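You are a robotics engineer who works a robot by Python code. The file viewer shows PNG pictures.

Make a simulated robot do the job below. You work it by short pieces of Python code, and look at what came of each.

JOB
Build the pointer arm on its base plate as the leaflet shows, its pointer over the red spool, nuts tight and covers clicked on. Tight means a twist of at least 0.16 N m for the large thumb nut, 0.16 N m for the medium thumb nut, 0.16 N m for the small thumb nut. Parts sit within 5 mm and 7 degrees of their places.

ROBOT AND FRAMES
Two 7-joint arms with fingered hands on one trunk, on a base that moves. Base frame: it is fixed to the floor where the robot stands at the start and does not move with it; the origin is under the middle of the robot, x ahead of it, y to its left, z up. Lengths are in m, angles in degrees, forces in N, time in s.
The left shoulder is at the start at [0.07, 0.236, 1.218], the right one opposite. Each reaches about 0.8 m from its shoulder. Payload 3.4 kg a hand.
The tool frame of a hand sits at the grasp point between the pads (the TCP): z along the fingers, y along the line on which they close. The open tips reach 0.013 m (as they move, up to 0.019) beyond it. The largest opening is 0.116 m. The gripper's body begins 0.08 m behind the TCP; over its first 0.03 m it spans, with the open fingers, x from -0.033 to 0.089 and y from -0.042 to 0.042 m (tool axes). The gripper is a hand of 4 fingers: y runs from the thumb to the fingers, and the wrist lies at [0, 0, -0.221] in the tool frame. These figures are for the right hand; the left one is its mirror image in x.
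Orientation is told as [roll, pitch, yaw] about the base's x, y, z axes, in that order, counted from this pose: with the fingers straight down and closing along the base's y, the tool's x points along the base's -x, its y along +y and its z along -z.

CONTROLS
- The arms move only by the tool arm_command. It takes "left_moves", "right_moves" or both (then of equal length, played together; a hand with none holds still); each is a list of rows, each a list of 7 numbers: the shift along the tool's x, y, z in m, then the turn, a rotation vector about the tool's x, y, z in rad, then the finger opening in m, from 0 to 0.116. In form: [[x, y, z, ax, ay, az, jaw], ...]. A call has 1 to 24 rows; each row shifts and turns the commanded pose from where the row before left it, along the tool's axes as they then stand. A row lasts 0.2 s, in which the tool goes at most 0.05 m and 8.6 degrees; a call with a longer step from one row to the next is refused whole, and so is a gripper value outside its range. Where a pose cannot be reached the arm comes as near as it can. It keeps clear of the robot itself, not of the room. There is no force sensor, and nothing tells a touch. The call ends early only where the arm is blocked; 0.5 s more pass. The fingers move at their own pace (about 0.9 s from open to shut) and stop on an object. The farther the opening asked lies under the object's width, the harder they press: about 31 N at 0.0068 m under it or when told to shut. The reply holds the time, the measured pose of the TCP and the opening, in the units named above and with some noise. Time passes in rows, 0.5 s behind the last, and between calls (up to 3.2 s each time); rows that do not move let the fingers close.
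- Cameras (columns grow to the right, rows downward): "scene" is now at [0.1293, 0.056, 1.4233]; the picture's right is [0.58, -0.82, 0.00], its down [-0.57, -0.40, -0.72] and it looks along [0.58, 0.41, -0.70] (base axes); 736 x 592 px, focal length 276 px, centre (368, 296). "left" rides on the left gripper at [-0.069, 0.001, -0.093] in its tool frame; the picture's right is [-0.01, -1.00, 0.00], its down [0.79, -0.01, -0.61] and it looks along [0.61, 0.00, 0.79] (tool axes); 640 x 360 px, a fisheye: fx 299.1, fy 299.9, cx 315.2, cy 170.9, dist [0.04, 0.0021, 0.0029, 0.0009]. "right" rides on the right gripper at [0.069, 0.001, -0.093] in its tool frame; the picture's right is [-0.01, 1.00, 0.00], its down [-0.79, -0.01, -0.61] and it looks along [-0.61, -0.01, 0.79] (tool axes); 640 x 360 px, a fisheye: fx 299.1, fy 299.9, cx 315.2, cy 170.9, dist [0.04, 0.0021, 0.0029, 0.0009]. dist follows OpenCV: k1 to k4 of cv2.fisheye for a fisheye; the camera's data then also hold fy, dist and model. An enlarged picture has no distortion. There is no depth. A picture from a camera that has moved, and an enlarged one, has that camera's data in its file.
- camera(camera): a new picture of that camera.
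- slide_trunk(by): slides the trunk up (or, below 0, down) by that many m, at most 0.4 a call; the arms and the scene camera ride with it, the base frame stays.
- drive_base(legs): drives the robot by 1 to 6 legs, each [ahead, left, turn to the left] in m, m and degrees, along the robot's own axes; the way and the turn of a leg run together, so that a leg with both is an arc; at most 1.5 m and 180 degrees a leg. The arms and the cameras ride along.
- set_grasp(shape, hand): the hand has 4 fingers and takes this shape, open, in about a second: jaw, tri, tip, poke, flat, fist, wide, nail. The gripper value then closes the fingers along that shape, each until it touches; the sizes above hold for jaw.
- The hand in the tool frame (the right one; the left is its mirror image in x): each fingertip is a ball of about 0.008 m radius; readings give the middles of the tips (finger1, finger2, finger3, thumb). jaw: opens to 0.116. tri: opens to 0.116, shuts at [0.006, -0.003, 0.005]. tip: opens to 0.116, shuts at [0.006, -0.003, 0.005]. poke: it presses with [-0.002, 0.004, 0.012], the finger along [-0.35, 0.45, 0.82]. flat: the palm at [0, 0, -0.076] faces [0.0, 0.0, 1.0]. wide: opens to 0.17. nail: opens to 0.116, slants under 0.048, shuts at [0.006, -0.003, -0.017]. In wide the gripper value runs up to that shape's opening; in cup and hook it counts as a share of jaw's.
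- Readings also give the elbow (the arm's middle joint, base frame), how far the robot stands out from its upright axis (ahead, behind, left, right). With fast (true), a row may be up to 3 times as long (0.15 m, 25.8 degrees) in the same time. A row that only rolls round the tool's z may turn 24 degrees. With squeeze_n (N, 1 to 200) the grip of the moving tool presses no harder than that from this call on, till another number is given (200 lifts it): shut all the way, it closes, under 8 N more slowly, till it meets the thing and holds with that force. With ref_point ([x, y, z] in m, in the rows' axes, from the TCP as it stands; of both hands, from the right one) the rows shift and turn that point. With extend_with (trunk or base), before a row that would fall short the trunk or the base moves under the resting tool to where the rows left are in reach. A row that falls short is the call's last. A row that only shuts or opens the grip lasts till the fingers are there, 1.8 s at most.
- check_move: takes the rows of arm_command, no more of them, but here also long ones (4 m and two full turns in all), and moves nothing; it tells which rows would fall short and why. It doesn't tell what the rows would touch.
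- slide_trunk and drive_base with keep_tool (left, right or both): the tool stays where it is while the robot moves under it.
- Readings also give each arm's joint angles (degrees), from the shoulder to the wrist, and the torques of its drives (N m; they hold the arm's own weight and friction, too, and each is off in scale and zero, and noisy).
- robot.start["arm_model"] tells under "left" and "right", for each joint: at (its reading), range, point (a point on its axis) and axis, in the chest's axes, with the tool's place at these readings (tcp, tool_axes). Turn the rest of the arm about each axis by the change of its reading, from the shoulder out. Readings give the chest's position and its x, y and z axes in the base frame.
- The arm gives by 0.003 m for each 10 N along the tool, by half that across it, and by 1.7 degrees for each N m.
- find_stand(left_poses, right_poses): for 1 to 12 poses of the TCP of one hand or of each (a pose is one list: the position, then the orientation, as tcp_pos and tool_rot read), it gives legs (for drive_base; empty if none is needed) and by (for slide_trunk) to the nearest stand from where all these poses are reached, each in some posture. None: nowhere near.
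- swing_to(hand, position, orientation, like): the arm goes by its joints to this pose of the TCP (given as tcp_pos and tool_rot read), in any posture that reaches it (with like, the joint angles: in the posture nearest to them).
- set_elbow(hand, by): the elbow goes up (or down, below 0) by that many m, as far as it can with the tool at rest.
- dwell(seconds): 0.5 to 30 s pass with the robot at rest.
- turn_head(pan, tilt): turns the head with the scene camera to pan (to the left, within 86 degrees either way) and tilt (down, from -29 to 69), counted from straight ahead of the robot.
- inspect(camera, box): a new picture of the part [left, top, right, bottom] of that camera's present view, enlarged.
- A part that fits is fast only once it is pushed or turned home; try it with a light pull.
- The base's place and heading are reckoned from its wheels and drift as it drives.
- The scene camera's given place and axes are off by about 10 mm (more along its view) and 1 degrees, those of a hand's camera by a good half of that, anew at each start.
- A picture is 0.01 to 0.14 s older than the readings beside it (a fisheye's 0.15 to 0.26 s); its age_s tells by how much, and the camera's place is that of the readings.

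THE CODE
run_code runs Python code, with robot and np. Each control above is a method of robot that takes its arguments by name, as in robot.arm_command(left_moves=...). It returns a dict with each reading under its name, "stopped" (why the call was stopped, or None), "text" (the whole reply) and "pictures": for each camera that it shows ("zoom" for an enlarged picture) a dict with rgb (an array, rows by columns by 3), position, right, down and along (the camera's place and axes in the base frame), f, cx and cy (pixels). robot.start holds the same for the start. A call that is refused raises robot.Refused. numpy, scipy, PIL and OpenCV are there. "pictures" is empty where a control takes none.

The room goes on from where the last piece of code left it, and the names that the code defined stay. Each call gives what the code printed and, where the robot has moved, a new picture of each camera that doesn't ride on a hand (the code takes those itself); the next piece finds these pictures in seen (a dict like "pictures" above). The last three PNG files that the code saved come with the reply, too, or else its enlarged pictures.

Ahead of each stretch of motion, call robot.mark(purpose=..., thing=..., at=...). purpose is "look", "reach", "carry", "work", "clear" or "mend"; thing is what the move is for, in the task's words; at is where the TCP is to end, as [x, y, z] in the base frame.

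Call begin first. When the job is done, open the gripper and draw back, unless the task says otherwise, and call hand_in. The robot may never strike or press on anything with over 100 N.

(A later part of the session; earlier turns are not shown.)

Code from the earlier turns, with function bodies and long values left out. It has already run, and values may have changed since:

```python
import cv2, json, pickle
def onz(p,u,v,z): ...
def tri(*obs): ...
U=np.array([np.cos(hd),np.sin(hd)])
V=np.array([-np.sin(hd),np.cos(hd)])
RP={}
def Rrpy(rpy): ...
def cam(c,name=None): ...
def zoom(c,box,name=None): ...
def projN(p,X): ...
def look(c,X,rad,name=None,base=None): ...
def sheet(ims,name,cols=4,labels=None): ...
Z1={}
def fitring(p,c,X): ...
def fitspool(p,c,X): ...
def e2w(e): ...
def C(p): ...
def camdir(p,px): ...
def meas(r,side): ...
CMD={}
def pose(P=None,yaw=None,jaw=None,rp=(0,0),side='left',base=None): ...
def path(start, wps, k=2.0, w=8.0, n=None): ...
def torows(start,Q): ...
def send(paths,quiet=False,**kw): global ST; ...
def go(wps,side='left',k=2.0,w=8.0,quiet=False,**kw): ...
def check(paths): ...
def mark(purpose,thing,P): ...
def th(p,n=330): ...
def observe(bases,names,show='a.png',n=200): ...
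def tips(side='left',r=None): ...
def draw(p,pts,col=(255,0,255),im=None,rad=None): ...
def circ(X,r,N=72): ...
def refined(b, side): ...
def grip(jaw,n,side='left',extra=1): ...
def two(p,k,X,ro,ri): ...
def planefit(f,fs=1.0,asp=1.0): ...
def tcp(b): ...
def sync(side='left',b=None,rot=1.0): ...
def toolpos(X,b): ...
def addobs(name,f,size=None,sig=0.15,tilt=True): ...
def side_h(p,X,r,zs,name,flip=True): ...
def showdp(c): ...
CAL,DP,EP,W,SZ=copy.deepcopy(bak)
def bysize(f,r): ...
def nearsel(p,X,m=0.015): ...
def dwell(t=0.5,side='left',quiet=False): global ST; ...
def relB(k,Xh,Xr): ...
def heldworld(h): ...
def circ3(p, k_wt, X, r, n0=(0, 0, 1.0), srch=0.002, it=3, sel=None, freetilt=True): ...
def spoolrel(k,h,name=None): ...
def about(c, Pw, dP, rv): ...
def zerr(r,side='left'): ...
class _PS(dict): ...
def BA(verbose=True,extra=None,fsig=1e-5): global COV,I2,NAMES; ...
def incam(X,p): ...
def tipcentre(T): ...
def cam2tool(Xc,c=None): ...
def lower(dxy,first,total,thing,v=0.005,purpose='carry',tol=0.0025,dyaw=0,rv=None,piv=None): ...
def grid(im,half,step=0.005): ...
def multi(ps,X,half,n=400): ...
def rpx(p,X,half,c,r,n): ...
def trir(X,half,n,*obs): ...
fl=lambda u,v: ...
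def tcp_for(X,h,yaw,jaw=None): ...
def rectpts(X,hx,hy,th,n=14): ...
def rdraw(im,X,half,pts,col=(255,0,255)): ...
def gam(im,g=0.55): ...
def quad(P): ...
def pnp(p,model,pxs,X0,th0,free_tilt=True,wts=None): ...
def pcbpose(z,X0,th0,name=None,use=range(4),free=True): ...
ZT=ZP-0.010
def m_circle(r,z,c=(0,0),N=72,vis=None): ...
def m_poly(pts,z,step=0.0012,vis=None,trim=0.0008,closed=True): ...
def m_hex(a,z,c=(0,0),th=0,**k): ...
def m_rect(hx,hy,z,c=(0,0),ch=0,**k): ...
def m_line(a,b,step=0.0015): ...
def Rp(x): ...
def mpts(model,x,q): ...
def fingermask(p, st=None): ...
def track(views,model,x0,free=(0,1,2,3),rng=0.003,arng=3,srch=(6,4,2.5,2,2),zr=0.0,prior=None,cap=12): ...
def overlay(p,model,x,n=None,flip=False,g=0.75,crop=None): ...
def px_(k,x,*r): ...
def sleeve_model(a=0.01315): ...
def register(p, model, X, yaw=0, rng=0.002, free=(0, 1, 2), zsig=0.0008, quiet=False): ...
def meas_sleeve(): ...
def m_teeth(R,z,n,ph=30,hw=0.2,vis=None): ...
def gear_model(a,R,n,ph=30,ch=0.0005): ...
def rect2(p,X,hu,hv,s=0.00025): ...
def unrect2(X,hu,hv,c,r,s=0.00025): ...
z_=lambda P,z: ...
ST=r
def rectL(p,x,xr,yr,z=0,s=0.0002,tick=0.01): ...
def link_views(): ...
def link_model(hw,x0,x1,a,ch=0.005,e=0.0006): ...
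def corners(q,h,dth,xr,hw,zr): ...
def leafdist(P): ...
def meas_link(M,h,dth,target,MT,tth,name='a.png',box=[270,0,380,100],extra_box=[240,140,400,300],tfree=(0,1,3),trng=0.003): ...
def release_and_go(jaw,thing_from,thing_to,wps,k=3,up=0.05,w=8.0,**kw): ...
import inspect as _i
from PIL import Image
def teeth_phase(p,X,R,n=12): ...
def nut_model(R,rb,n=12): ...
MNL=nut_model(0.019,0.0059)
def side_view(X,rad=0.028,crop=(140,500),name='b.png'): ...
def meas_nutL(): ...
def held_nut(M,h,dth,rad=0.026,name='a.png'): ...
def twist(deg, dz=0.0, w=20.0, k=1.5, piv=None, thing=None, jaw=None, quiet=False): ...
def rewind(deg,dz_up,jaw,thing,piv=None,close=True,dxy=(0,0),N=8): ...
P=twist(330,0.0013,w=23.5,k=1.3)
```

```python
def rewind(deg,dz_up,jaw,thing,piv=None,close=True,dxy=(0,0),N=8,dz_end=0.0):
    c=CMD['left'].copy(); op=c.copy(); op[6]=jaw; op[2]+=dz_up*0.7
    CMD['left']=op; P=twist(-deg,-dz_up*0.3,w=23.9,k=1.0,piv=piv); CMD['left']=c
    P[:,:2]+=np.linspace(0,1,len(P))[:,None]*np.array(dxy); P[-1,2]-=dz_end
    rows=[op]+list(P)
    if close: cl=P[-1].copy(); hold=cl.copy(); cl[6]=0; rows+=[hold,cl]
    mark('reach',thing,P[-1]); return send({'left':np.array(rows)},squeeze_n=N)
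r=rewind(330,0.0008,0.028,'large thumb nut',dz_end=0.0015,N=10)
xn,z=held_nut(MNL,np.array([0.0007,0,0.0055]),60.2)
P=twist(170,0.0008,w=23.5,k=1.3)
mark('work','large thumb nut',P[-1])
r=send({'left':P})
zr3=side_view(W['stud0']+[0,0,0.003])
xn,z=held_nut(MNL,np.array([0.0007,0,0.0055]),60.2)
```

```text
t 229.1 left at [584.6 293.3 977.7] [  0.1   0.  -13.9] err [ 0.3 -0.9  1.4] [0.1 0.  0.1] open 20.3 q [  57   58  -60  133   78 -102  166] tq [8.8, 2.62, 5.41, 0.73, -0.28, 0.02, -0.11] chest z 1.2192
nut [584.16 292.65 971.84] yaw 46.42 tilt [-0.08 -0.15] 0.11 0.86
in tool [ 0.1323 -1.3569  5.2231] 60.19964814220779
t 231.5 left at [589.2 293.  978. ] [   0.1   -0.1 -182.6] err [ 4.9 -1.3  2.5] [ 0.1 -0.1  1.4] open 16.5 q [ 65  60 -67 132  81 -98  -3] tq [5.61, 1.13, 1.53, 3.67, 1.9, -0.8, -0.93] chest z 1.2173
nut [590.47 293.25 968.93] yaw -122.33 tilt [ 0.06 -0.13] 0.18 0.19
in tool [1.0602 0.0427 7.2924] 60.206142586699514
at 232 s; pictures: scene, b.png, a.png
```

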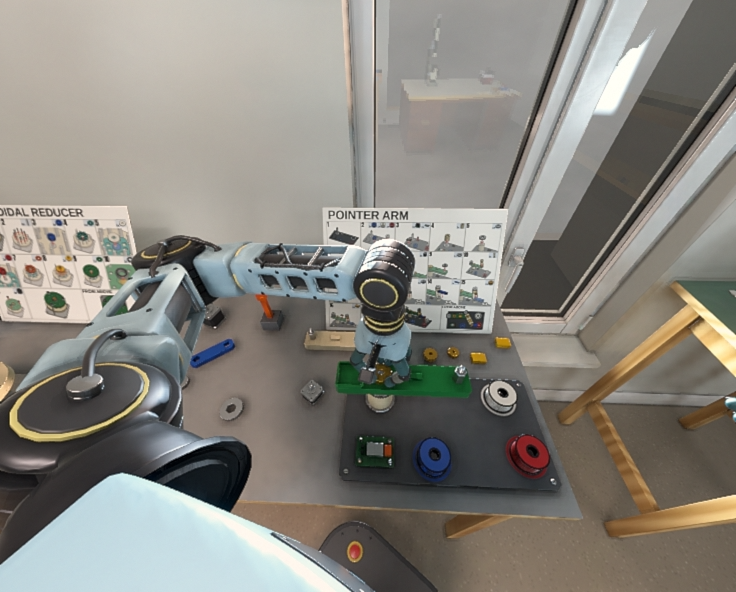

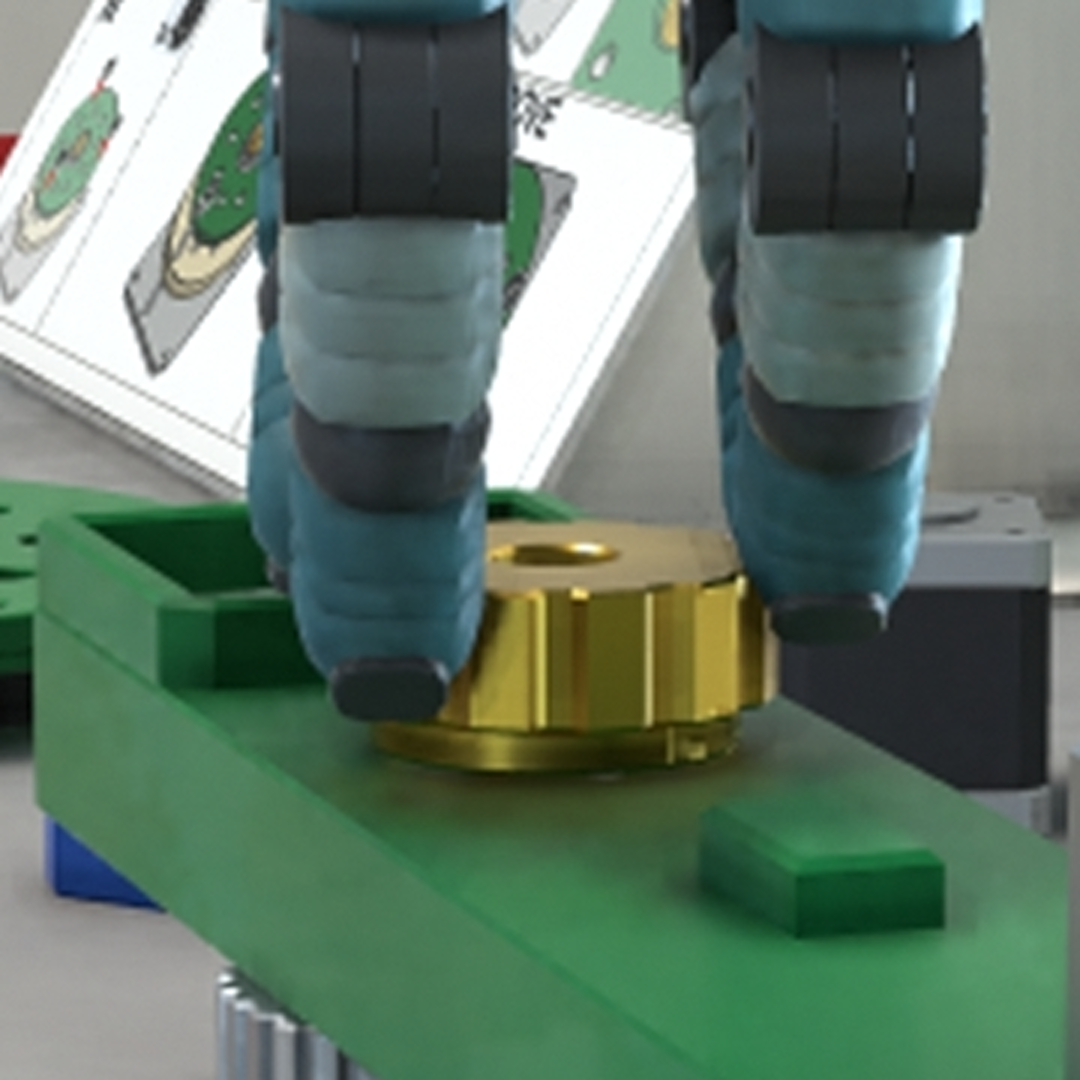

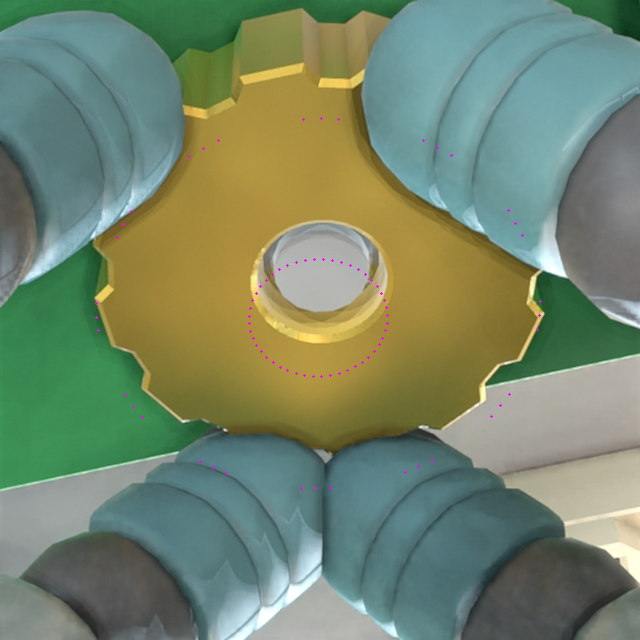

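```python
T=tips(); a=np.radians(103); ex=np.array([np.cos(a),np.sin(a)]); ey=np.array([-np.sin(a),np.cos(a)])
for t in T: d=t[:2]-W['stud0'][:2]; print('along pocket %.1f across %.1f z %.1f r %.1f'%(d@ex*1000,d@ey*1000,t[2]*1000,np.linalg.norm(d)*1000))
zs=look('scene',W['stud0']+[0,0,0.0],0.04,'a.png')
z=look('left',W['stud0'],0.055,'c.png')
print(ST['left_fingertips'])
```

```text
along pocket -14.2 across 19.6 z 972.9 r 24.2
along pocket -10.9 across -20.5 z 976.0 r 23.3
along pocket 0.1 across -23.5 z 977.1 r 23.5
along pocket 14.3 across 15.1 z 977.0 r 20.8
[[-0.0189, 0.0189, 0.0052], [0.0189, 0.005, 0.002], [0.0188, -0.0064, 0.0009], [-0.0222, -0.0097, 0.001]]
at 232 s; pictures: a.png, c.png
```

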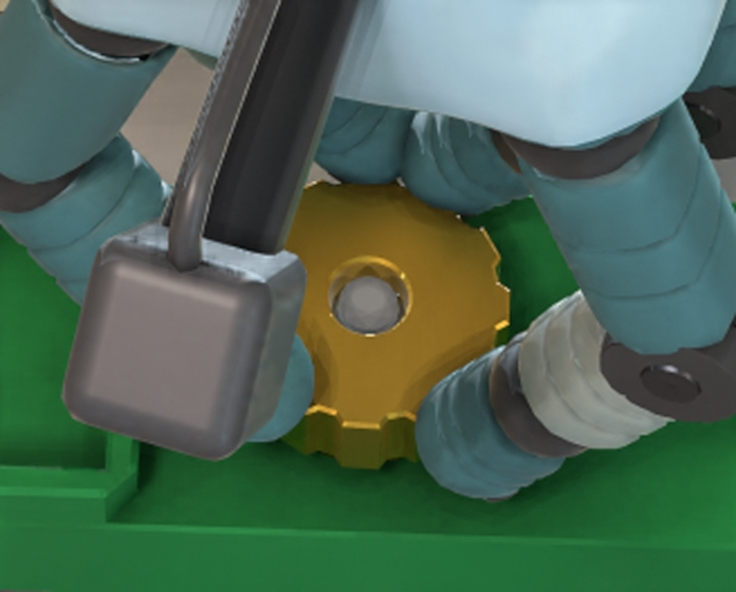

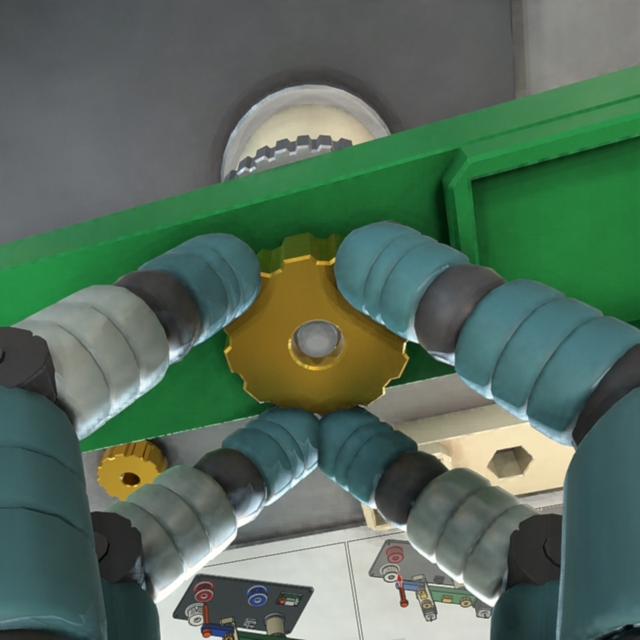

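```python
print([k for k in Z1 if k[0] in('motL','motS')]); print(RP['motL'],RP['motS'])
zm=look('scene',np.r_[RP['motL'][:2],0.88],0.05)
ims=[cv2.resize(gam(Z1[k]['rgb'],0.7),(480,480)) for k in Z1 if k[0]=='motL']
sheet(ims+[cv2.resize(gam(zm['rgb'],0.7),(480,480))],'a.png',3,[k[1] for k in Z1 if k[0]=='motL']+['now'])
zl=zoom('scene',[325,225,505,335],'b.png')
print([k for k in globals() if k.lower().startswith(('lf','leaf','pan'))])
```

```text
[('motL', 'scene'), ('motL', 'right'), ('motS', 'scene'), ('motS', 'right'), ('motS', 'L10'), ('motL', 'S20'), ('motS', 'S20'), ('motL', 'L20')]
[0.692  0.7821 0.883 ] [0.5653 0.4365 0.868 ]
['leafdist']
at 232 s; pictures: a.png, b.png
```

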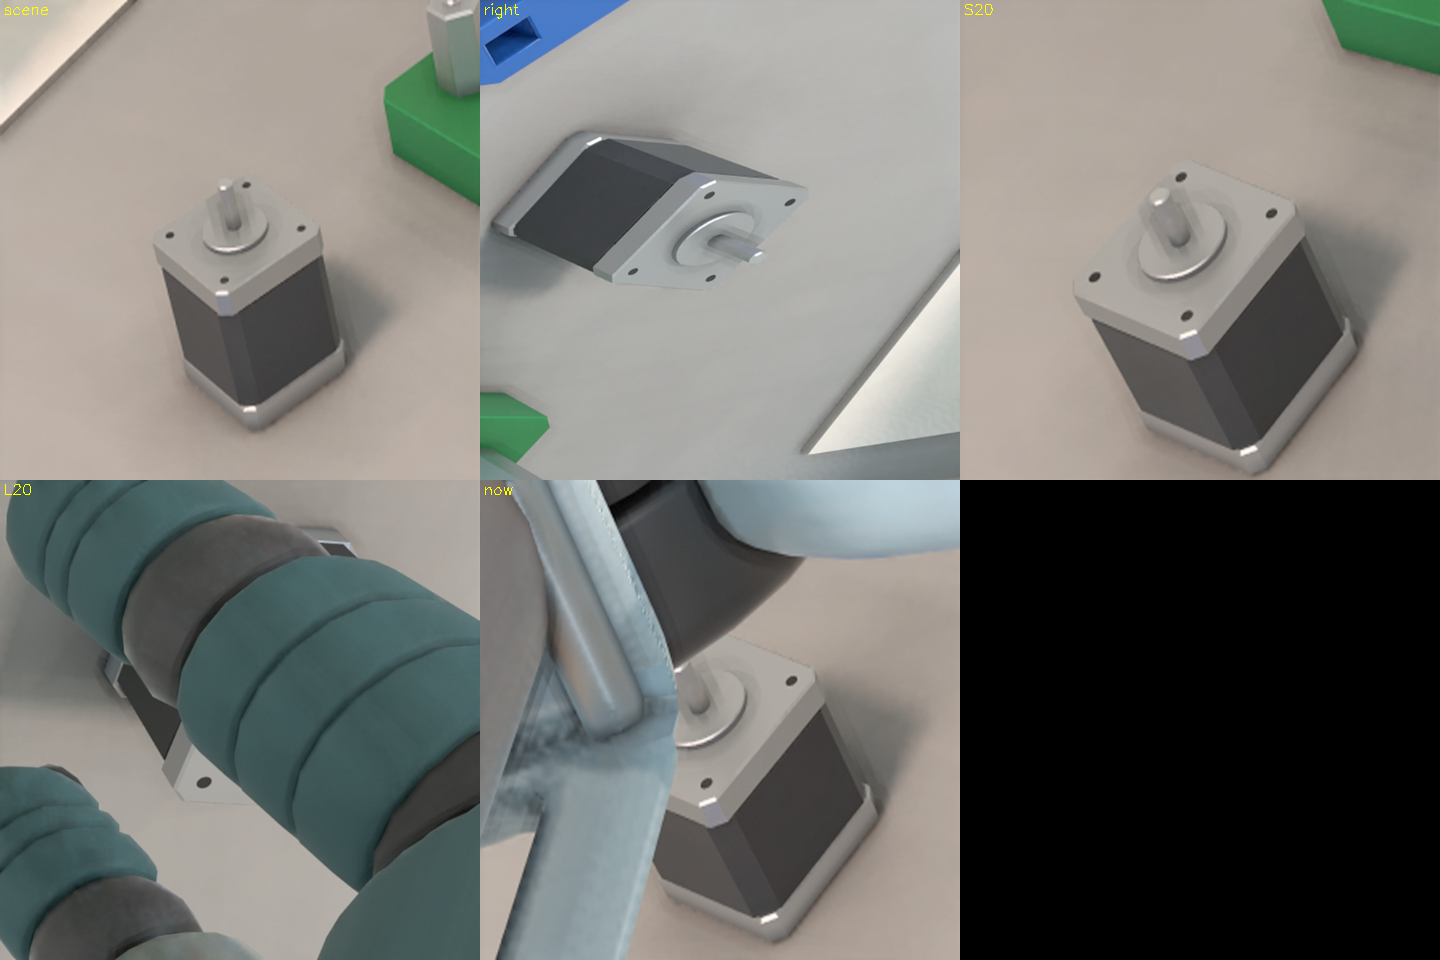

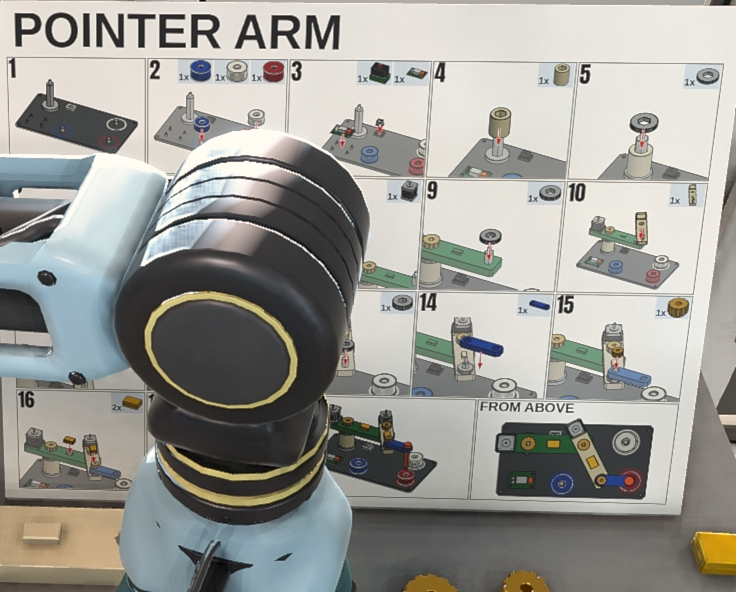

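```python
s1,s2,s3=Z1[('motL','scene')],Z1[('motL','right')],Z1[('motL','S20')]
def sc(p,u,v): H,W_=p['rgb'].shape[:2]; return (C(p),u*W_/480,v*H/480)
hs=[]
for a,b,c_ in [((170,235),(790-480,202),(1094-960,277)),((224,281),(709-480,195),(1186-960,316)),((301,229),(632-480,271),(1271-960,213)),((246,185),(710-480,278),(1181-960,177))]:
    X,e=tri(sc(s1,*a),sc(s2,*b),sc(s3,*c_)); hs.append(X); print(np.round(X*1000,1),e)
hs=np.array(hs); print(hs.mean(0),[np.round(np.linalg.norm(hs[i]-hs[i-1])*1000,1) for i in range(4)],[np.round(np.degrees(np.arctan2(*(hs[i]-hs[i-1])[1::-1])),1) for i in range(4)])
print(tri(sc(s1,225,186),sc(s2,759-480,256),sc(s3,1159-960,198)))
```

```text
[669.6 791.9 893.8] [0.0007, 0.0003, 0.0005]
[666.9 761.4 893.3] [0.0005, 0.0001, 0.0004]
[698.1 758.4 893.2] [0.0005, 0.0003, 0.0004]
[700.9 789.3 893.5] [0.0005, 0.0002, 0.0004]
[0.6839 0.7753 0.8935] [np.float64(31.4), np.float64(30.6), np.float64(31.3), np.float64(31.0)] [np.float64(175.2), np.float64(-95.2), np.float64(-5.4), np.float64(84.7)]
(array([0.683 , 0.7739, 0.9098]), [0.0007, 0.0002, 0.0006])
at 232 s; pictures: none, as the robot has not moved
```

```python
W['motL']=np.array([0.6839,0.7753,0.8935])
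for u,v in ((0,132),(135,0)): X=onz(*sc(s1,u,v),ZT); print(np.round(X*1000), 'u,v',X[:2]@U[:2],X[:2]@V[:2])
for u,v in ((803-480,455),(960-480,258),(960-480,433)): X=onz(*sc(s2,u,v),ZT); print(np.round(X*1000), 'u,v',X[:2]@U[:2],X[:2]@V[:2])
print('motor uv',W['motL'][:2]@U[:2],W['motL'][:2]@V[:2])
c=CMD['left'].copy(); c[6]=0.036
qh=pose(W['motL']+[0,0,0.040],-185.3,0.062)
w1=pose(c[:3]+[0,0,0.045],c[5],0.04); w2=pose([0.655,0.62,1.03],-185,0.062); w3=pose(qh[:3]+[-0.003,-0.015,0.045],-185.3,0.062)
wps=[(w1,0.03),(w2,0.048),(w3,0.045),(qh,0.025)]
pth=path(c,wps,3); print(len(pth)); check({'left':pth}); print(np.round(pth[:,:3]*1000))
```

```text
[703. 946. 849.] u,v 0.9015910007999118 0.7590304078839692
[782. 964. 849.] u,v 0.9829062341949757 0.7578324391044271
[816. 973. 849.] u,v 1.0182430810517402 0.7586634038414597
[716. 950. 849.] u,v 0.9154238924200351 0.7597981223403931
[ 804. 1031.  849.] u,v 1.019873595157527 0.8184917190277317
motor uv 0.843914592334188 0.597174564801132
17
check 17 rows: every row is in reach
left fingertips at the last pose, as now bent (base frame): [[0.669, 0.753, 0.928], [0.708, 0.763, 0.931], [0.71, 0.775, 0.932], [0.669, 0.782, 0.932]]
[[ 584.  294.  981.]
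 [ 585.  296.  994.]
 [ 588.  311. 1009.]
 [ 594.  341. 1020.]
 [ 604.  385. 1023.]
 [ 614.  431. 1024.]
 [ 624.  477. 1026.]
 [ 634.  523. 1027.]
 [ 644.  568. 1028.]
 [ 653.  613. 1025.]
 [ 661.  656. 1016.]
 [ 669.  697. 1002.]
 [ 676.  732.  986.]
 [ 680.  757.  967.]
 [ 683.  770.  949.]
 [ 684.  774.  938.]
 [ 684.  775.  934.]]
at 232 s; pictures: scene
```

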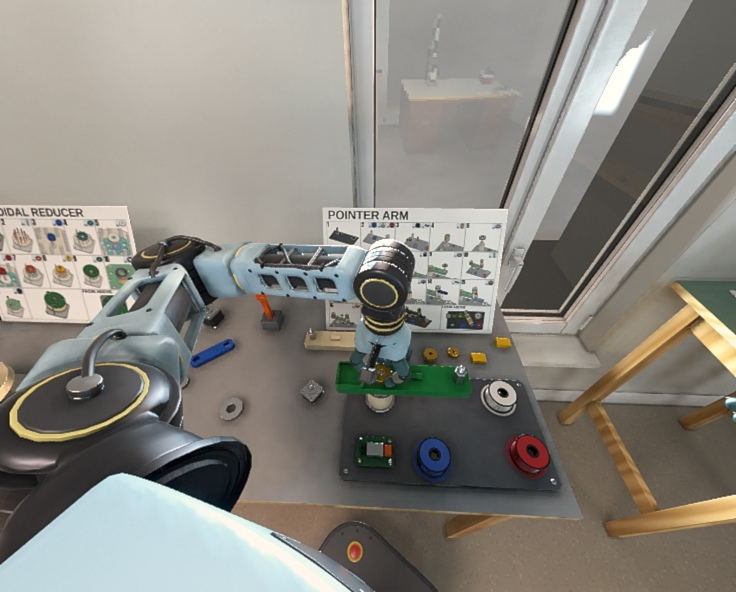

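```python
c=CMD['left'].copy(); op=c.copy(); op[6]=0.028; op[2]+=0.004; op[5]+=1.0
mark('clear','large thumb nut',c[:3]+[0,0,0.045])
send({'left':np.array([op])},squeeze_n=200)
zr3=side_view(W['stud0']+[0,0,0.003]); xn,z=held_nut(MNL,np.array([0.0007,0,0.009]),52,name='c.png')
mark('reach','large motor',qh)
r=go(wps,k=3); r=dwell(0.5)
z=look('left',W['motL']-[0,0,0.015],0.05,'a.png')
```

```text
t 232.5 left at [585.  293.8 980.2] [  -0.1   -0.1 -183.1] err [ 0.7 -0.4  0.7] [-0.1 -0.1 -0.1] open 29.7 q [ 65  60 -67 133  82 -99  -3] tq [8.12, 1.82, 4.85, 0.63, 0.0, -0.03, -0.07] chest z 1.2172
nut [587.04 292.49 971.28] yaw -131.06 tilt [-0.12  0.19] 0.28 0.82
in tool [1.995  1.781  9.3478] 52.0110282995889
t 237.3 left at [683.6 774.5 934.4] [   0.1    0.2 -185.4] err [-0.3 -0.8  0.9] [ 0.1  0.2 -0.1] open 61.2 q [  62  106  -83   78  102  -72 -104] tq [2.56, 7.07, 5.31, -1.33, -0.01, -0.14, -0.09] chest z 1.2205
dwell t 237.8 err [ 0.  -0.6  1. ] [ 0.2  0.2 -0.1] open 61.2 tq [2.81, 6.8, 5.24, -0.86, -0.02, -0.06, -0.01] chest [0.1922, 0.2448, 1.2205]
at 238 s; pictures: scene, b.png, c.png, a.png
```

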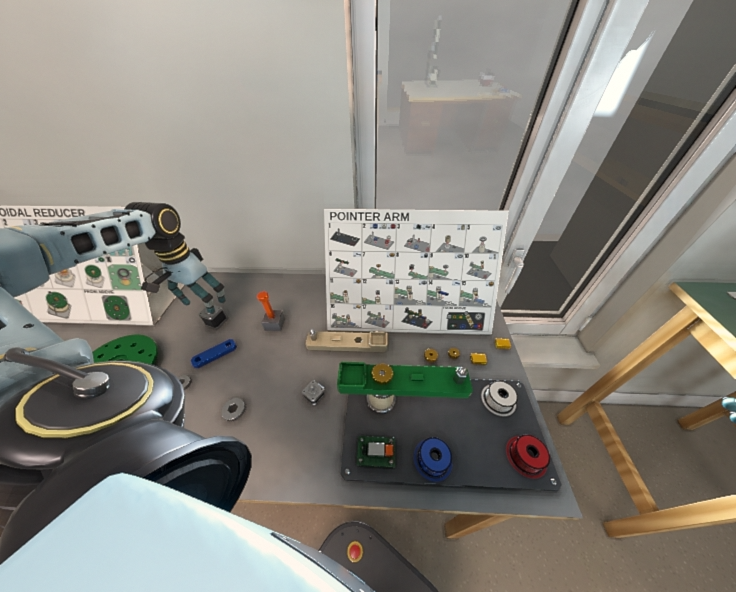

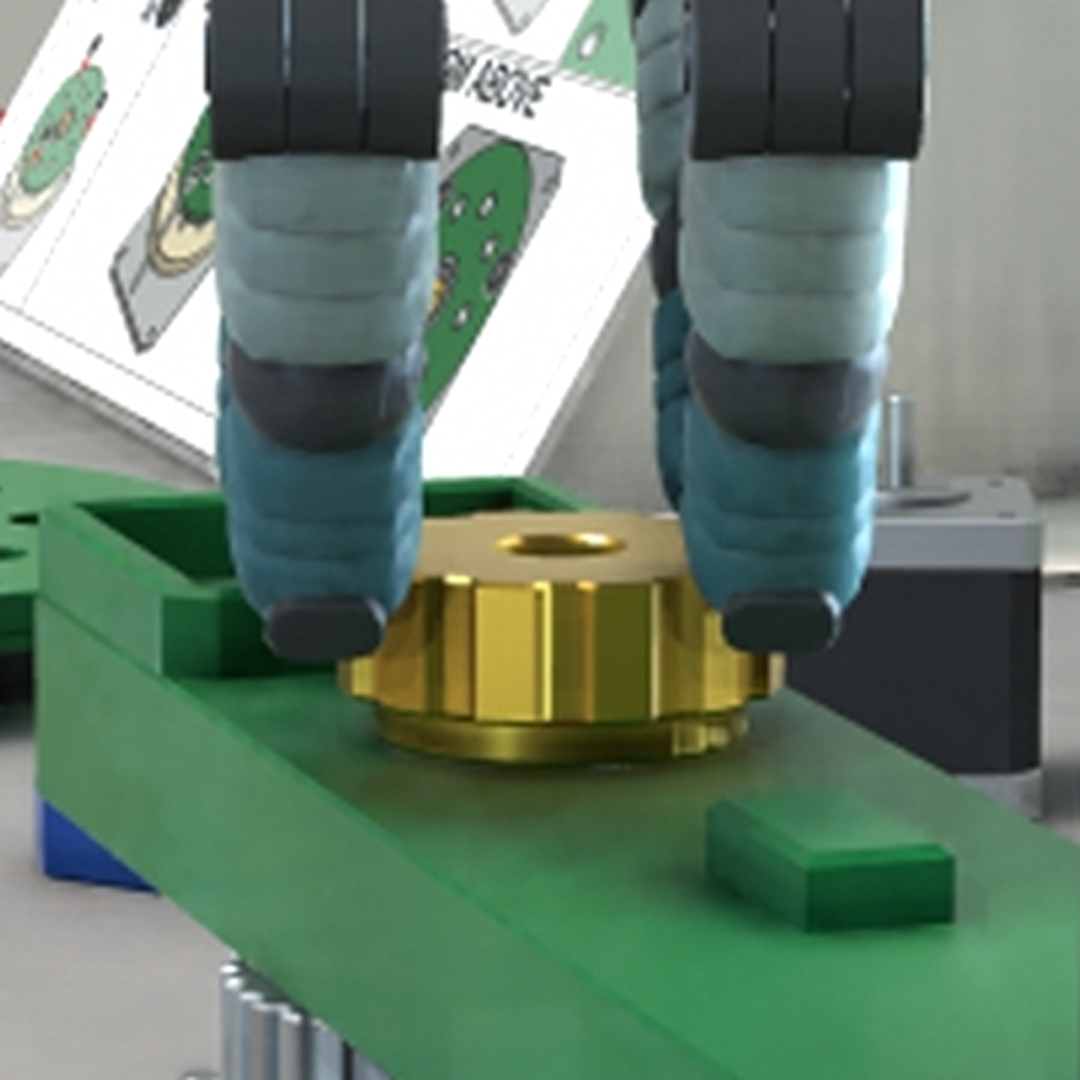

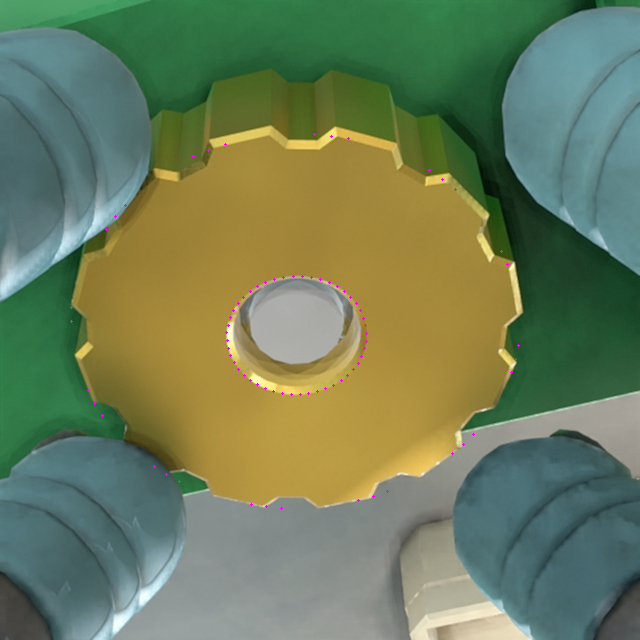

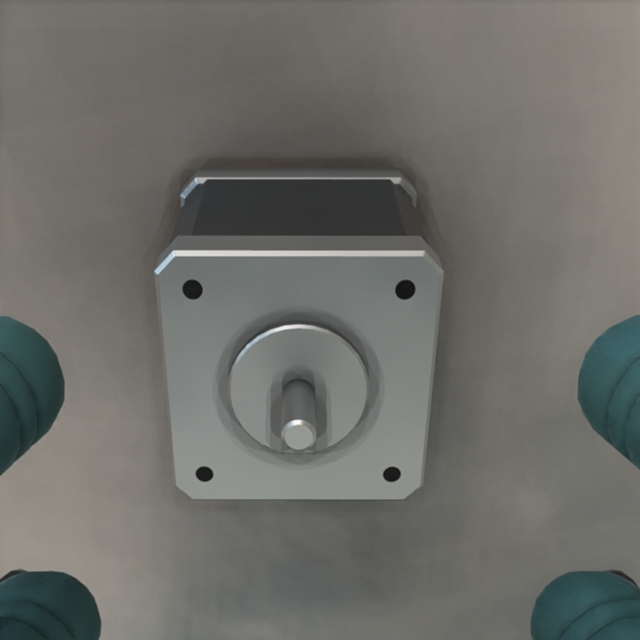

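```python
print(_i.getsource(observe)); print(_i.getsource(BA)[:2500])
bs=cam('scene'); br=cam('right')
observe([bs,br],['plB','plW','plR'],show='b.png'); BA()
MML=[m_circle(0.00135,0,c=(sx*0.0155,sy*0.0155),N=16) for sx in(-1,1) for sy in(-1,1)]+[m_rect(0.0203,0.0203,0,ch=0.0028)]
xm,mad,us=track(z,MML,np.r_[W['motL'],-5.3],free=(0,1,3),rng=0.005,arng=1.5); px_('motor',xm,mad,us)
xm,mad,us=track(z,MML,xm[:4],free=(0,1,2,3),rng=0,arng=0); px_('motor',xm,mad,us); print(toolpos(xm[:3],z)*1000,xm[3]-tcp(z)[5])
Image.fromarray(overlay(z,MML,xm,crop=1.5,n=700)).save('a.png')
```

```text
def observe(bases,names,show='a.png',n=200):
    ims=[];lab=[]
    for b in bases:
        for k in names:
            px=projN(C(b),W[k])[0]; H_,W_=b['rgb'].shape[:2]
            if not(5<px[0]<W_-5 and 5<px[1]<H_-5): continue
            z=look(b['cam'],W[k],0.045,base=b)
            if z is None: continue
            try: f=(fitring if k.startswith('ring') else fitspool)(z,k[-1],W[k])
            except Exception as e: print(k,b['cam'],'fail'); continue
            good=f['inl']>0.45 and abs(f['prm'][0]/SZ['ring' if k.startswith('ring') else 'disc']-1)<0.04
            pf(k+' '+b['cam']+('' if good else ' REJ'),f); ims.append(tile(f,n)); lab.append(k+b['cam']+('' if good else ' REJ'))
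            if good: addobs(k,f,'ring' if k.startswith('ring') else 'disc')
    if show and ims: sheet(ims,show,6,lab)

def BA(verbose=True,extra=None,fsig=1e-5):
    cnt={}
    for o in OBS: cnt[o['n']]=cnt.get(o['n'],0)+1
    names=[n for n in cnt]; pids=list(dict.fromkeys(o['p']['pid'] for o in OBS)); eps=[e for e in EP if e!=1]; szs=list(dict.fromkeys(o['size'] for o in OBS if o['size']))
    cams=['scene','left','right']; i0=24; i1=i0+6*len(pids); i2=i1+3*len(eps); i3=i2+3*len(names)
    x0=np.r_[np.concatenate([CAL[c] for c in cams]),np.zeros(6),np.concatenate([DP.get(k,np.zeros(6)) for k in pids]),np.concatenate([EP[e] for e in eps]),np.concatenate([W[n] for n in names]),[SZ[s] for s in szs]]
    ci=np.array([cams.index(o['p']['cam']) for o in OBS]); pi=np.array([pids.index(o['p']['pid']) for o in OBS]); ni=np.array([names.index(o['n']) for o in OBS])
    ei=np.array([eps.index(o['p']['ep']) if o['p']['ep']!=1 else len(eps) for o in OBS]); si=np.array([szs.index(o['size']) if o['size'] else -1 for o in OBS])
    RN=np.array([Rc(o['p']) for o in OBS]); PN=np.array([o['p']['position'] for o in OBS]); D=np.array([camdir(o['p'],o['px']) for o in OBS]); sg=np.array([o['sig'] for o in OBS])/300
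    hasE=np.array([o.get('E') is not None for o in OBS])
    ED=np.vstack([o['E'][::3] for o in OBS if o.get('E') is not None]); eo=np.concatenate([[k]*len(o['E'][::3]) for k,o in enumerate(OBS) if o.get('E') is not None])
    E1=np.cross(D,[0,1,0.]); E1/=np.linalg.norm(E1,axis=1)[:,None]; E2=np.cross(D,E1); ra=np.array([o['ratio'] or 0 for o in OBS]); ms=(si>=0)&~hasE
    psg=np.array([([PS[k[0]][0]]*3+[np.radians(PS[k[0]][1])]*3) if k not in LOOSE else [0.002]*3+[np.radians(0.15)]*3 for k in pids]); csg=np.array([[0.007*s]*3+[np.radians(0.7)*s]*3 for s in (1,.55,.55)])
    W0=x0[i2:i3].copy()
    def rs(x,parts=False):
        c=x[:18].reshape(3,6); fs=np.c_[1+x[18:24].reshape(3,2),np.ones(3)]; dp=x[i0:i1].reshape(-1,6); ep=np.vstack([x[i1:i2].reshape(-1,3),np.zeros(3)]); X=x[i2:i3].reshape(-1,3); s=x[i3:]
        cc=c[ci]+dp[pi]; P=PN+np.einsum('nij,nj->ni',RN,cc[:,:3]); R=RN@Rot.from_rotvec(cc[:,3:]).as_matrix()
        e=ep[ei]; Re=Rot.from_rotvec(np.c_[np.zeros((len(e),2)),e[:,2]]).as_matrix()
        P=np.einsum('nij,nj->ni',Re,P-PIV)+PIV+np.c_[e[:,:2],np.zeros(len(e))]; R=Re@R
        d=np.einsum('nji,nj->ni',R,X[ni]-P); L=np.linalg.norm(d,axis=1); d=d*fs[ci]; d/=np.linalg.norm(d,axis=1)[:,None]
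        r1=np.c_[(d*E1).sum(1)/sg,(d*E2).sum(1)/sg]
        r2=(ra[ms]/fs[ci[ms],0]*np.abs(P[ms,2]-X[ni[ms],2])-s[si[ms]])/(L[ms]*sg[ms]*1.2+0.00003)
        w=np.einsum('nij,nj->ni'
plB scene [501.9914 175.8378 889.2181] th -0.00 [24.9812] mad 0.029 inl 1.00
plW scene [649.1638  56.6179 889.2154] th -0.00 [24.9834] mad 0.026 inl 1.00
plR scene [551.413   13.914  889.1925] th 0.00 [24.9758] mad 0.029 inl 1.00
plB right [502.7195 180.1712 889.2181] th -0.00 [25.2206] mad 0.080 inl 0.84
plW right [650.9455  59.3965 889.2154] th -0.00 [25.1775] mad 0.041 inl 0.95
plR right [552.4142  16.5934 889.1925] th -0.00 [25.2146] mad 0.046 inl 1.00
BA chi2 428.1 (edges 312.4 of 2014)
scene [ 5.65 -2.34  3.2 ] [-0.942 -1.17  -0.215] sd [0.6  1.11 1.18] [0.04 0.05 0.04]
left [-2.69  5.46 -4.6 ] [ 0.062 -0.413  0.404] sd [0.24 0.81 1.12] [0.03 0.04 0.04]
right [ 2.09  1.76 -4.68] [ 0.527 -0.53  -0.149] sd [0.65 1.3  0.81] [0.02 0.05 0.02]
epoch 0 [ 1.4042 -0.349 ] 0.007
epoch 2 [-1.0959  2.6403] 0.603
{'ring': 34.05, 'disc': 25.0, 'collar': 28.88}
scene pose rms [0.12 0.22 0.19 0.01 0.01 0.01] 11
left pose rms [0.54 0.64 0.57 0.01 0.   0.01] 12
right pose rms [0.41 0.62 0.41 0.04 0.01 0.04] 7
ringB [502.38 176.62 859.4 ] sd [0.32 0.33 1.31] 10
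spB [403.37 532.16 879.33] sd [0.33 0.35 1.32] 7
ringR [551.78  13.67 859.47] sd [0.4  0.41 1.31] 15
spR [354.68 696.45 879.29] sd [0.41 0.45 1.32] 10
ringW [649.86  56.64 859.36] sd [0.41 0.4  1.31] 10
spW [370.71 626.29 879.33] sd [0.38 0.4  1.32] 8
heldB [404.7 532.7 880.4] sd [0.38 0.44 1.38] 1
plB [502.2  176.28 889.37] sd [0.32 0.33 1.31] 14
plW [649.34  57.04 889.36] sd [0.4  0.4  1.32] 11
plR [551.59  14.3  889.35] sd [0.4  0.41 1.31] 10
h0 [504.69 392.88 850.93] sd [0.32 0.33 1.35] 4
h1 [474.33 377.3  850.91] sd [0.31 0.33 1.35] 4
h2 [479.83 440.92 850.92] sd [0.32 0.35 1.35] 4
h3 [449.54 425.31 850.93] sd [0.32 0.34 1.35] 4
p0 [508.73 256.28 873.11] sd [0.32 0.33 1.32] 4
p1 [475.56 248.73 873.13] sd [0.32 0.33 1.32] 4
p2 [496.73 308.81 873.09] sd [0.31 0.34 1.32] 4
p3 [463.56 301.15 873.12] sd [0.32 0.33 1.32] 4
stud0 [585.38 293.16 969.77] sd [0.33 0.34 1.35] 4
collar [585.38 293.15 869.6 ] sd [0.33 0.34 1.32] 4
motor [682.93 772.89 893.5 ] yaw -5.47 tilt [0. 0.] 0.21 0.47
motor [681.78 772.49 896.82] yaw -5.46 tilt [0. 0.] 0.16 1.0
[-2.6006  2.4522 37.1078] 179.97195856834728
at 238 s; pictures: b.png, a.png
```

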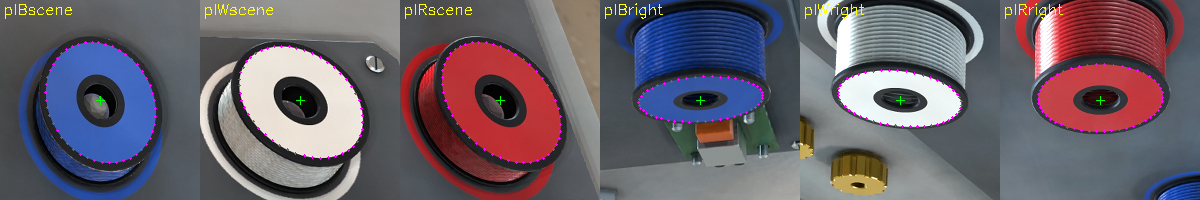

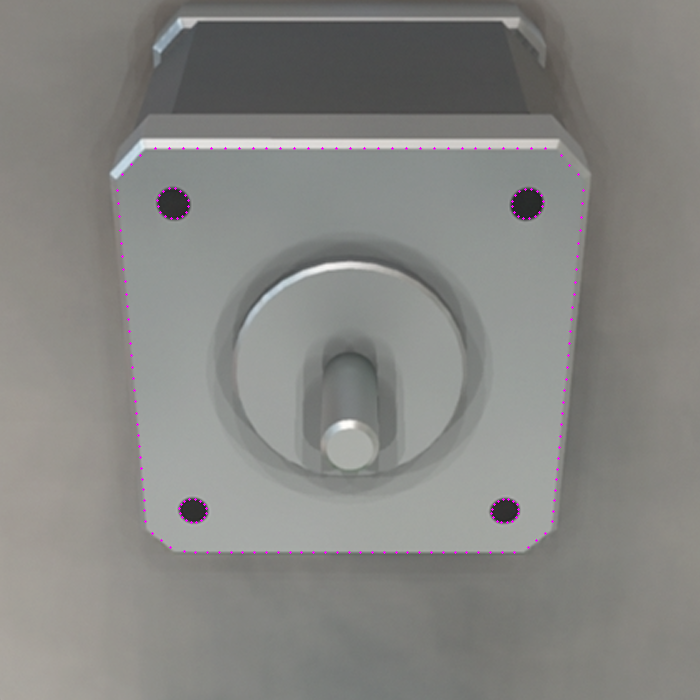

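```python
im=overlay(z,MML,xm)
q=C(z)
for hgt,col in ((0.044,(255,0,0)),(0.048,(0,255,0))):
    e=m_rect(0.021,0.021,-hgt,ch=0.003); a=projN(q,e['P']@Rp(xm).T+xm[:3])
    for p_ in a: cv2.circle(im,tuple(np.round(p_).astype(int)),1,col,-1)
Image.fromarray(cv2.resize(im[130:330,150:450],(1200,800),interpolation=cv2.INTER_CUBIC)).save('a.png')
ex=np.array([np.cos(np.radians(-77)),np.sin(np.radians(-77)),0]); PK=np.r_[W['stud0'][:2],0.9546]-0.056*ex
zs=look('scene',PK+[0,0,0.004],0.035,base=bs); zr_=look('right',PK+[0,0,0.004],0.045,base=br)
MPK=[m_rect(0.0249,0.0249,0.008,ch=0.0045),m_rect(0.0221,0.0221,0.008)]
xp,mad,us=track(zs,MPK,np.r_[PK,-77],free=(0,1,3),rng=0.002,arng=1.5); px_('pocket',xp,mad,us)
sheet([cv2.resize(overlay(zs,MPK,xp),(920,740)),cv2.resize(overlay(zr_,MPK,xp,flip=True,crop=1.3,n=740),(920,740))],'b.png',2)
```

```text
pocket [573.04 348.42 954.6 ] yaw -76.61 tilt [0. 0.] 0.37 0.66
at 238 s; pictures: a.png, b.png
```

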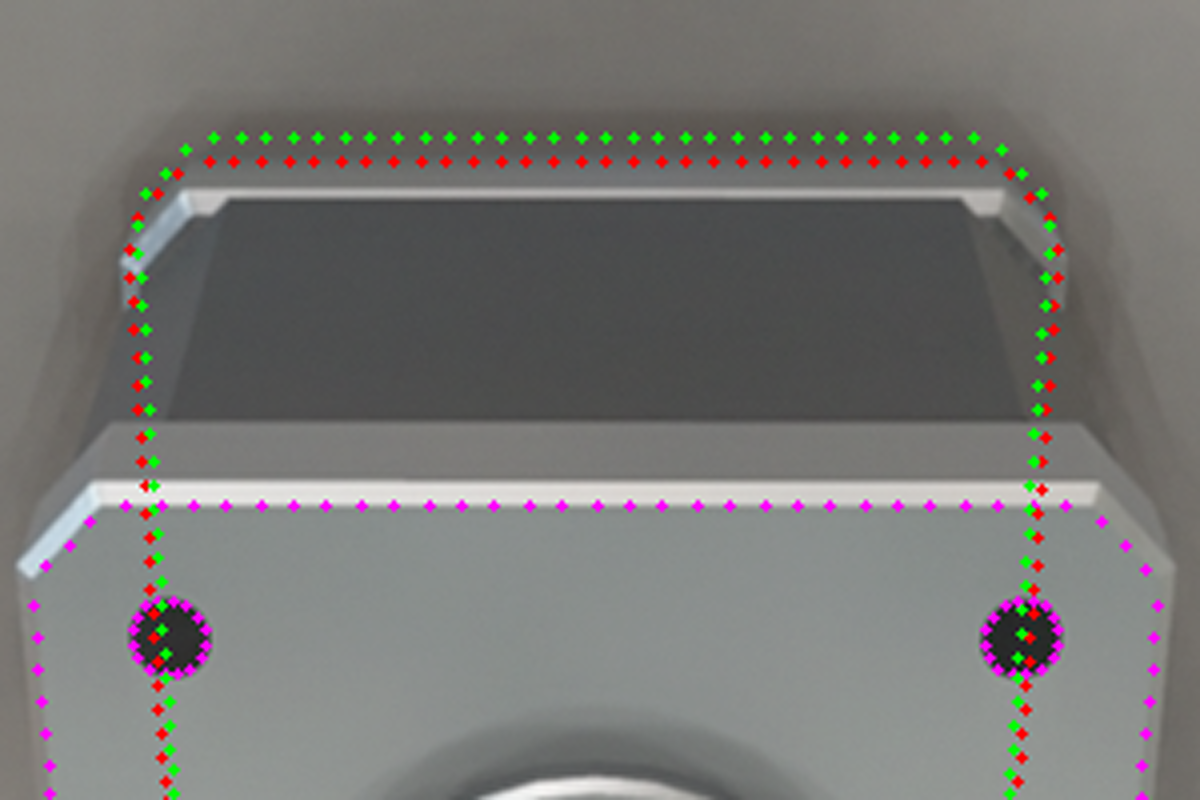

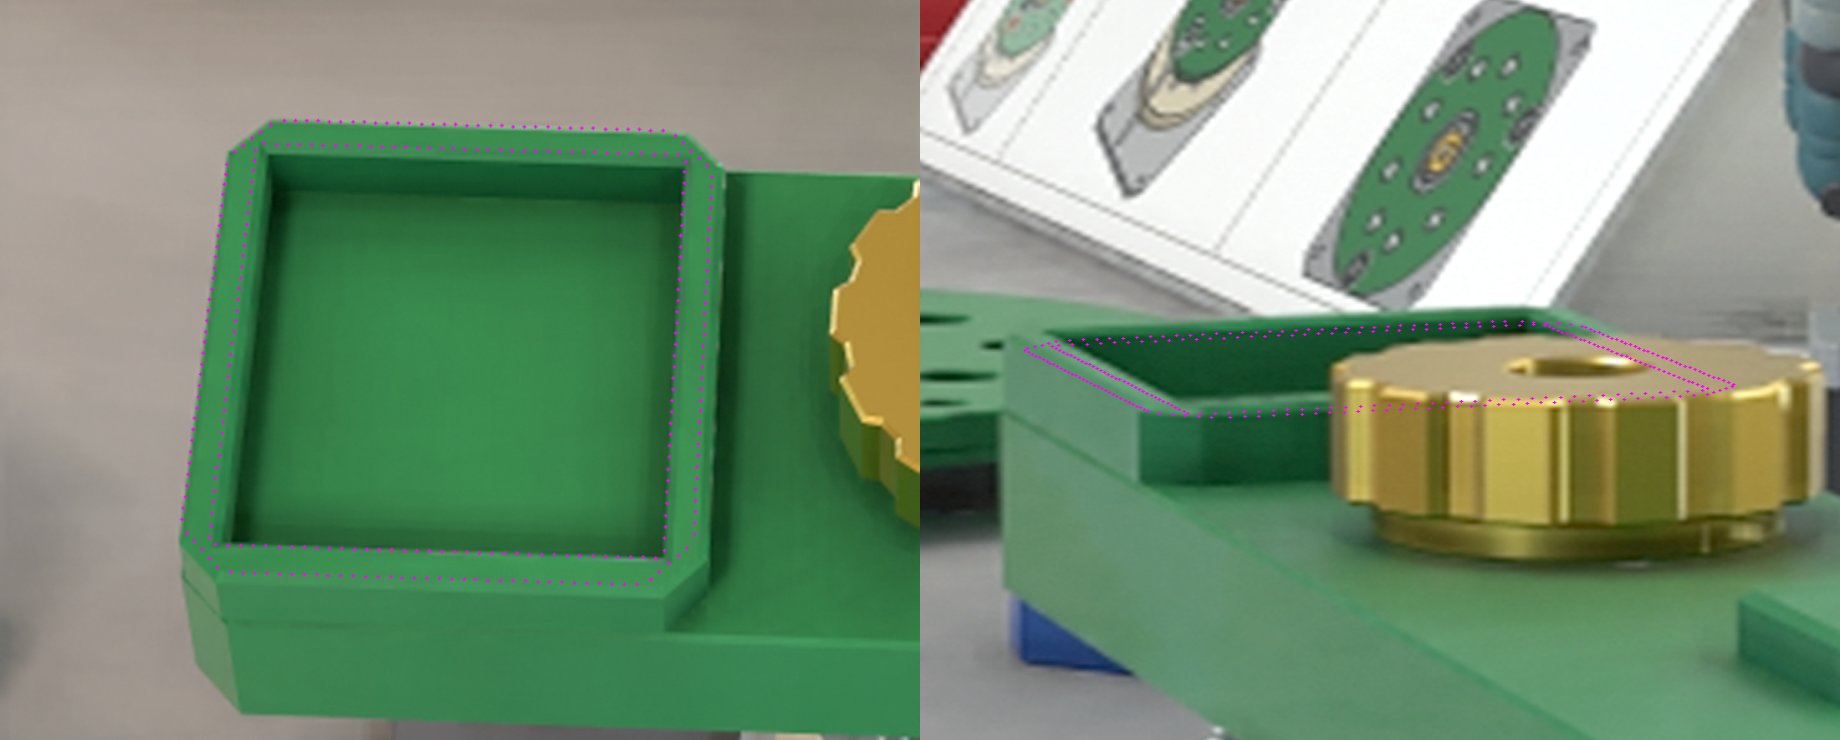

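```python
c=CMD['left'].copy(); R=Rrpy(c[3:6])
q=c.copy(); q[:3]=c[:3]+R@np.array([-0.0026,0.0023,0.0371-0.0008]); q[6]=0.054
w1=q.copy(); w1[2]+=0.016; w1[6]=0.056
mark('reach','large motor',q)
r=go([(w1,0.016),(q,0.012)],k=2); r=dwell(0.5)
z=look('left',xm[:3],0.04)
xm2,mad,us=track(z,MML,xm[:4],free=(0,1,2,3),rng=0.003,arng=1,zr=0.002); px_('motor',xm2,mad,us); print(toolpos(xm2[:3],z)*1000,xm2[3]-tcp(z)[5])
Image.fromarray(overlay(z,MML,xm2)).save('a.png')
```

```text
t 239.1 left at [681.8 773.2 895.7] [   0.2    0.2 -185.4] err [ 0.7 -0.1 -1.5] [ 0.2  0.2 -0.1] open 53.7 q [  60  103  -88   77  104  -65 -104] tq [2.66, 6.68, 4.64, -1.24, -0.09, -0.03, -0.05] chest z 1.2205
dwell t 239.6 err [ 0.7 -0.2 -1.7] [ 0.2  0.2 -0.1] open 53.7 tq [2.83, 7.6, 4.92, -1.4, -0.07, -0.09, -0.08] chest [0.1922, 0.2448, 1.2205]
motor [681.54 772.36 896.45] yaw -5.43 tilt [0. 0.] 0.22 1.0
[-0.6885  0.3864 -0.9529] 179.96993740924128
at 240 s; pictures: scene, a.png
```

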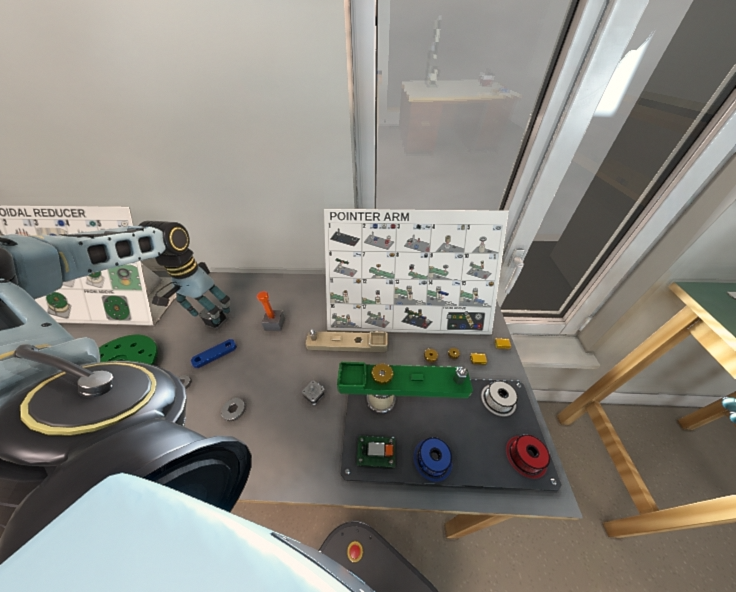

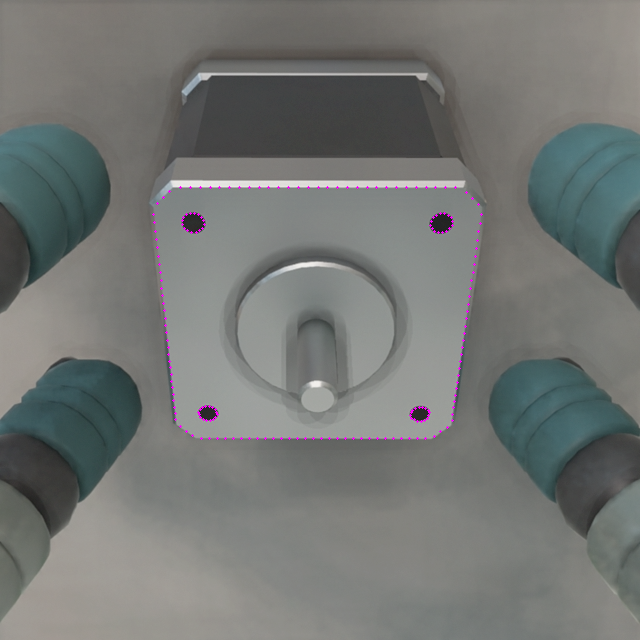

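```python
c=CMD['left'].copy(); R=Rrpy(c[3:6])
q=c.copy(); q[:3]=c[:3]+R@np.array([-0.0007,0.0002,-0.0005]); q[6]=0.047; q2=q.copy(); q2[6]=0
mark('reach','large motor',q)
r=send({'left':np.array([q,q2,q2])},squeeze_n=18); r=dwell(0.5)
z=look('left',xm2[:3],0.04)
xm3,mad,us=track(z,MML,xm2[:4],free=range(6),rng=0.002,arng=1); px_('motor',xm3,mad,us); hM=toolpos(xm3[:3],z); print(hM*1000,xm3[3]-tcp(z)[5]); print(r['left_fingertips'])
Image.fromarray(overlay(z,MML,xm3)).save('a.png')
```

```text
t 241.0 left at [680.6 771.7 895.7] [   0.2    0.2 -185.4] err [ 0.2 -1.5 -2. ] [ 0.2  0.2 -0.1] open 38.4 q [  60  103  -88   77  104  -65 -104] tq [3.7, 6.84, 5.43, -1.38, 0.06, 0.06, -0.07] chest z 1.2205
dwell t 241.5 err [ 0.4 -1.6 -2. ] [ 0.2  0.3 -0.1] open 38.5 tq [3.58, 7.2, 5.44, -1.08, 0.07, 0.02, -0.04] chest [0.1922, 0.2451, 1.2205]
motor [682.48 771.54 895.87] yaw -5.34 tilt [0.12 0.29] 0.22 0.85
[ 0.8205 -0.0023 -0.5012] 180.06501006974392
[[-0.0192, 0.0259, 0.004], [0.019, 0.0256, 0.0042], [0.0188, -0.026, 0.0046], [-0.0187, -0.0262, 0.0043]]
at 242 s; pictures: scene, a.png
```

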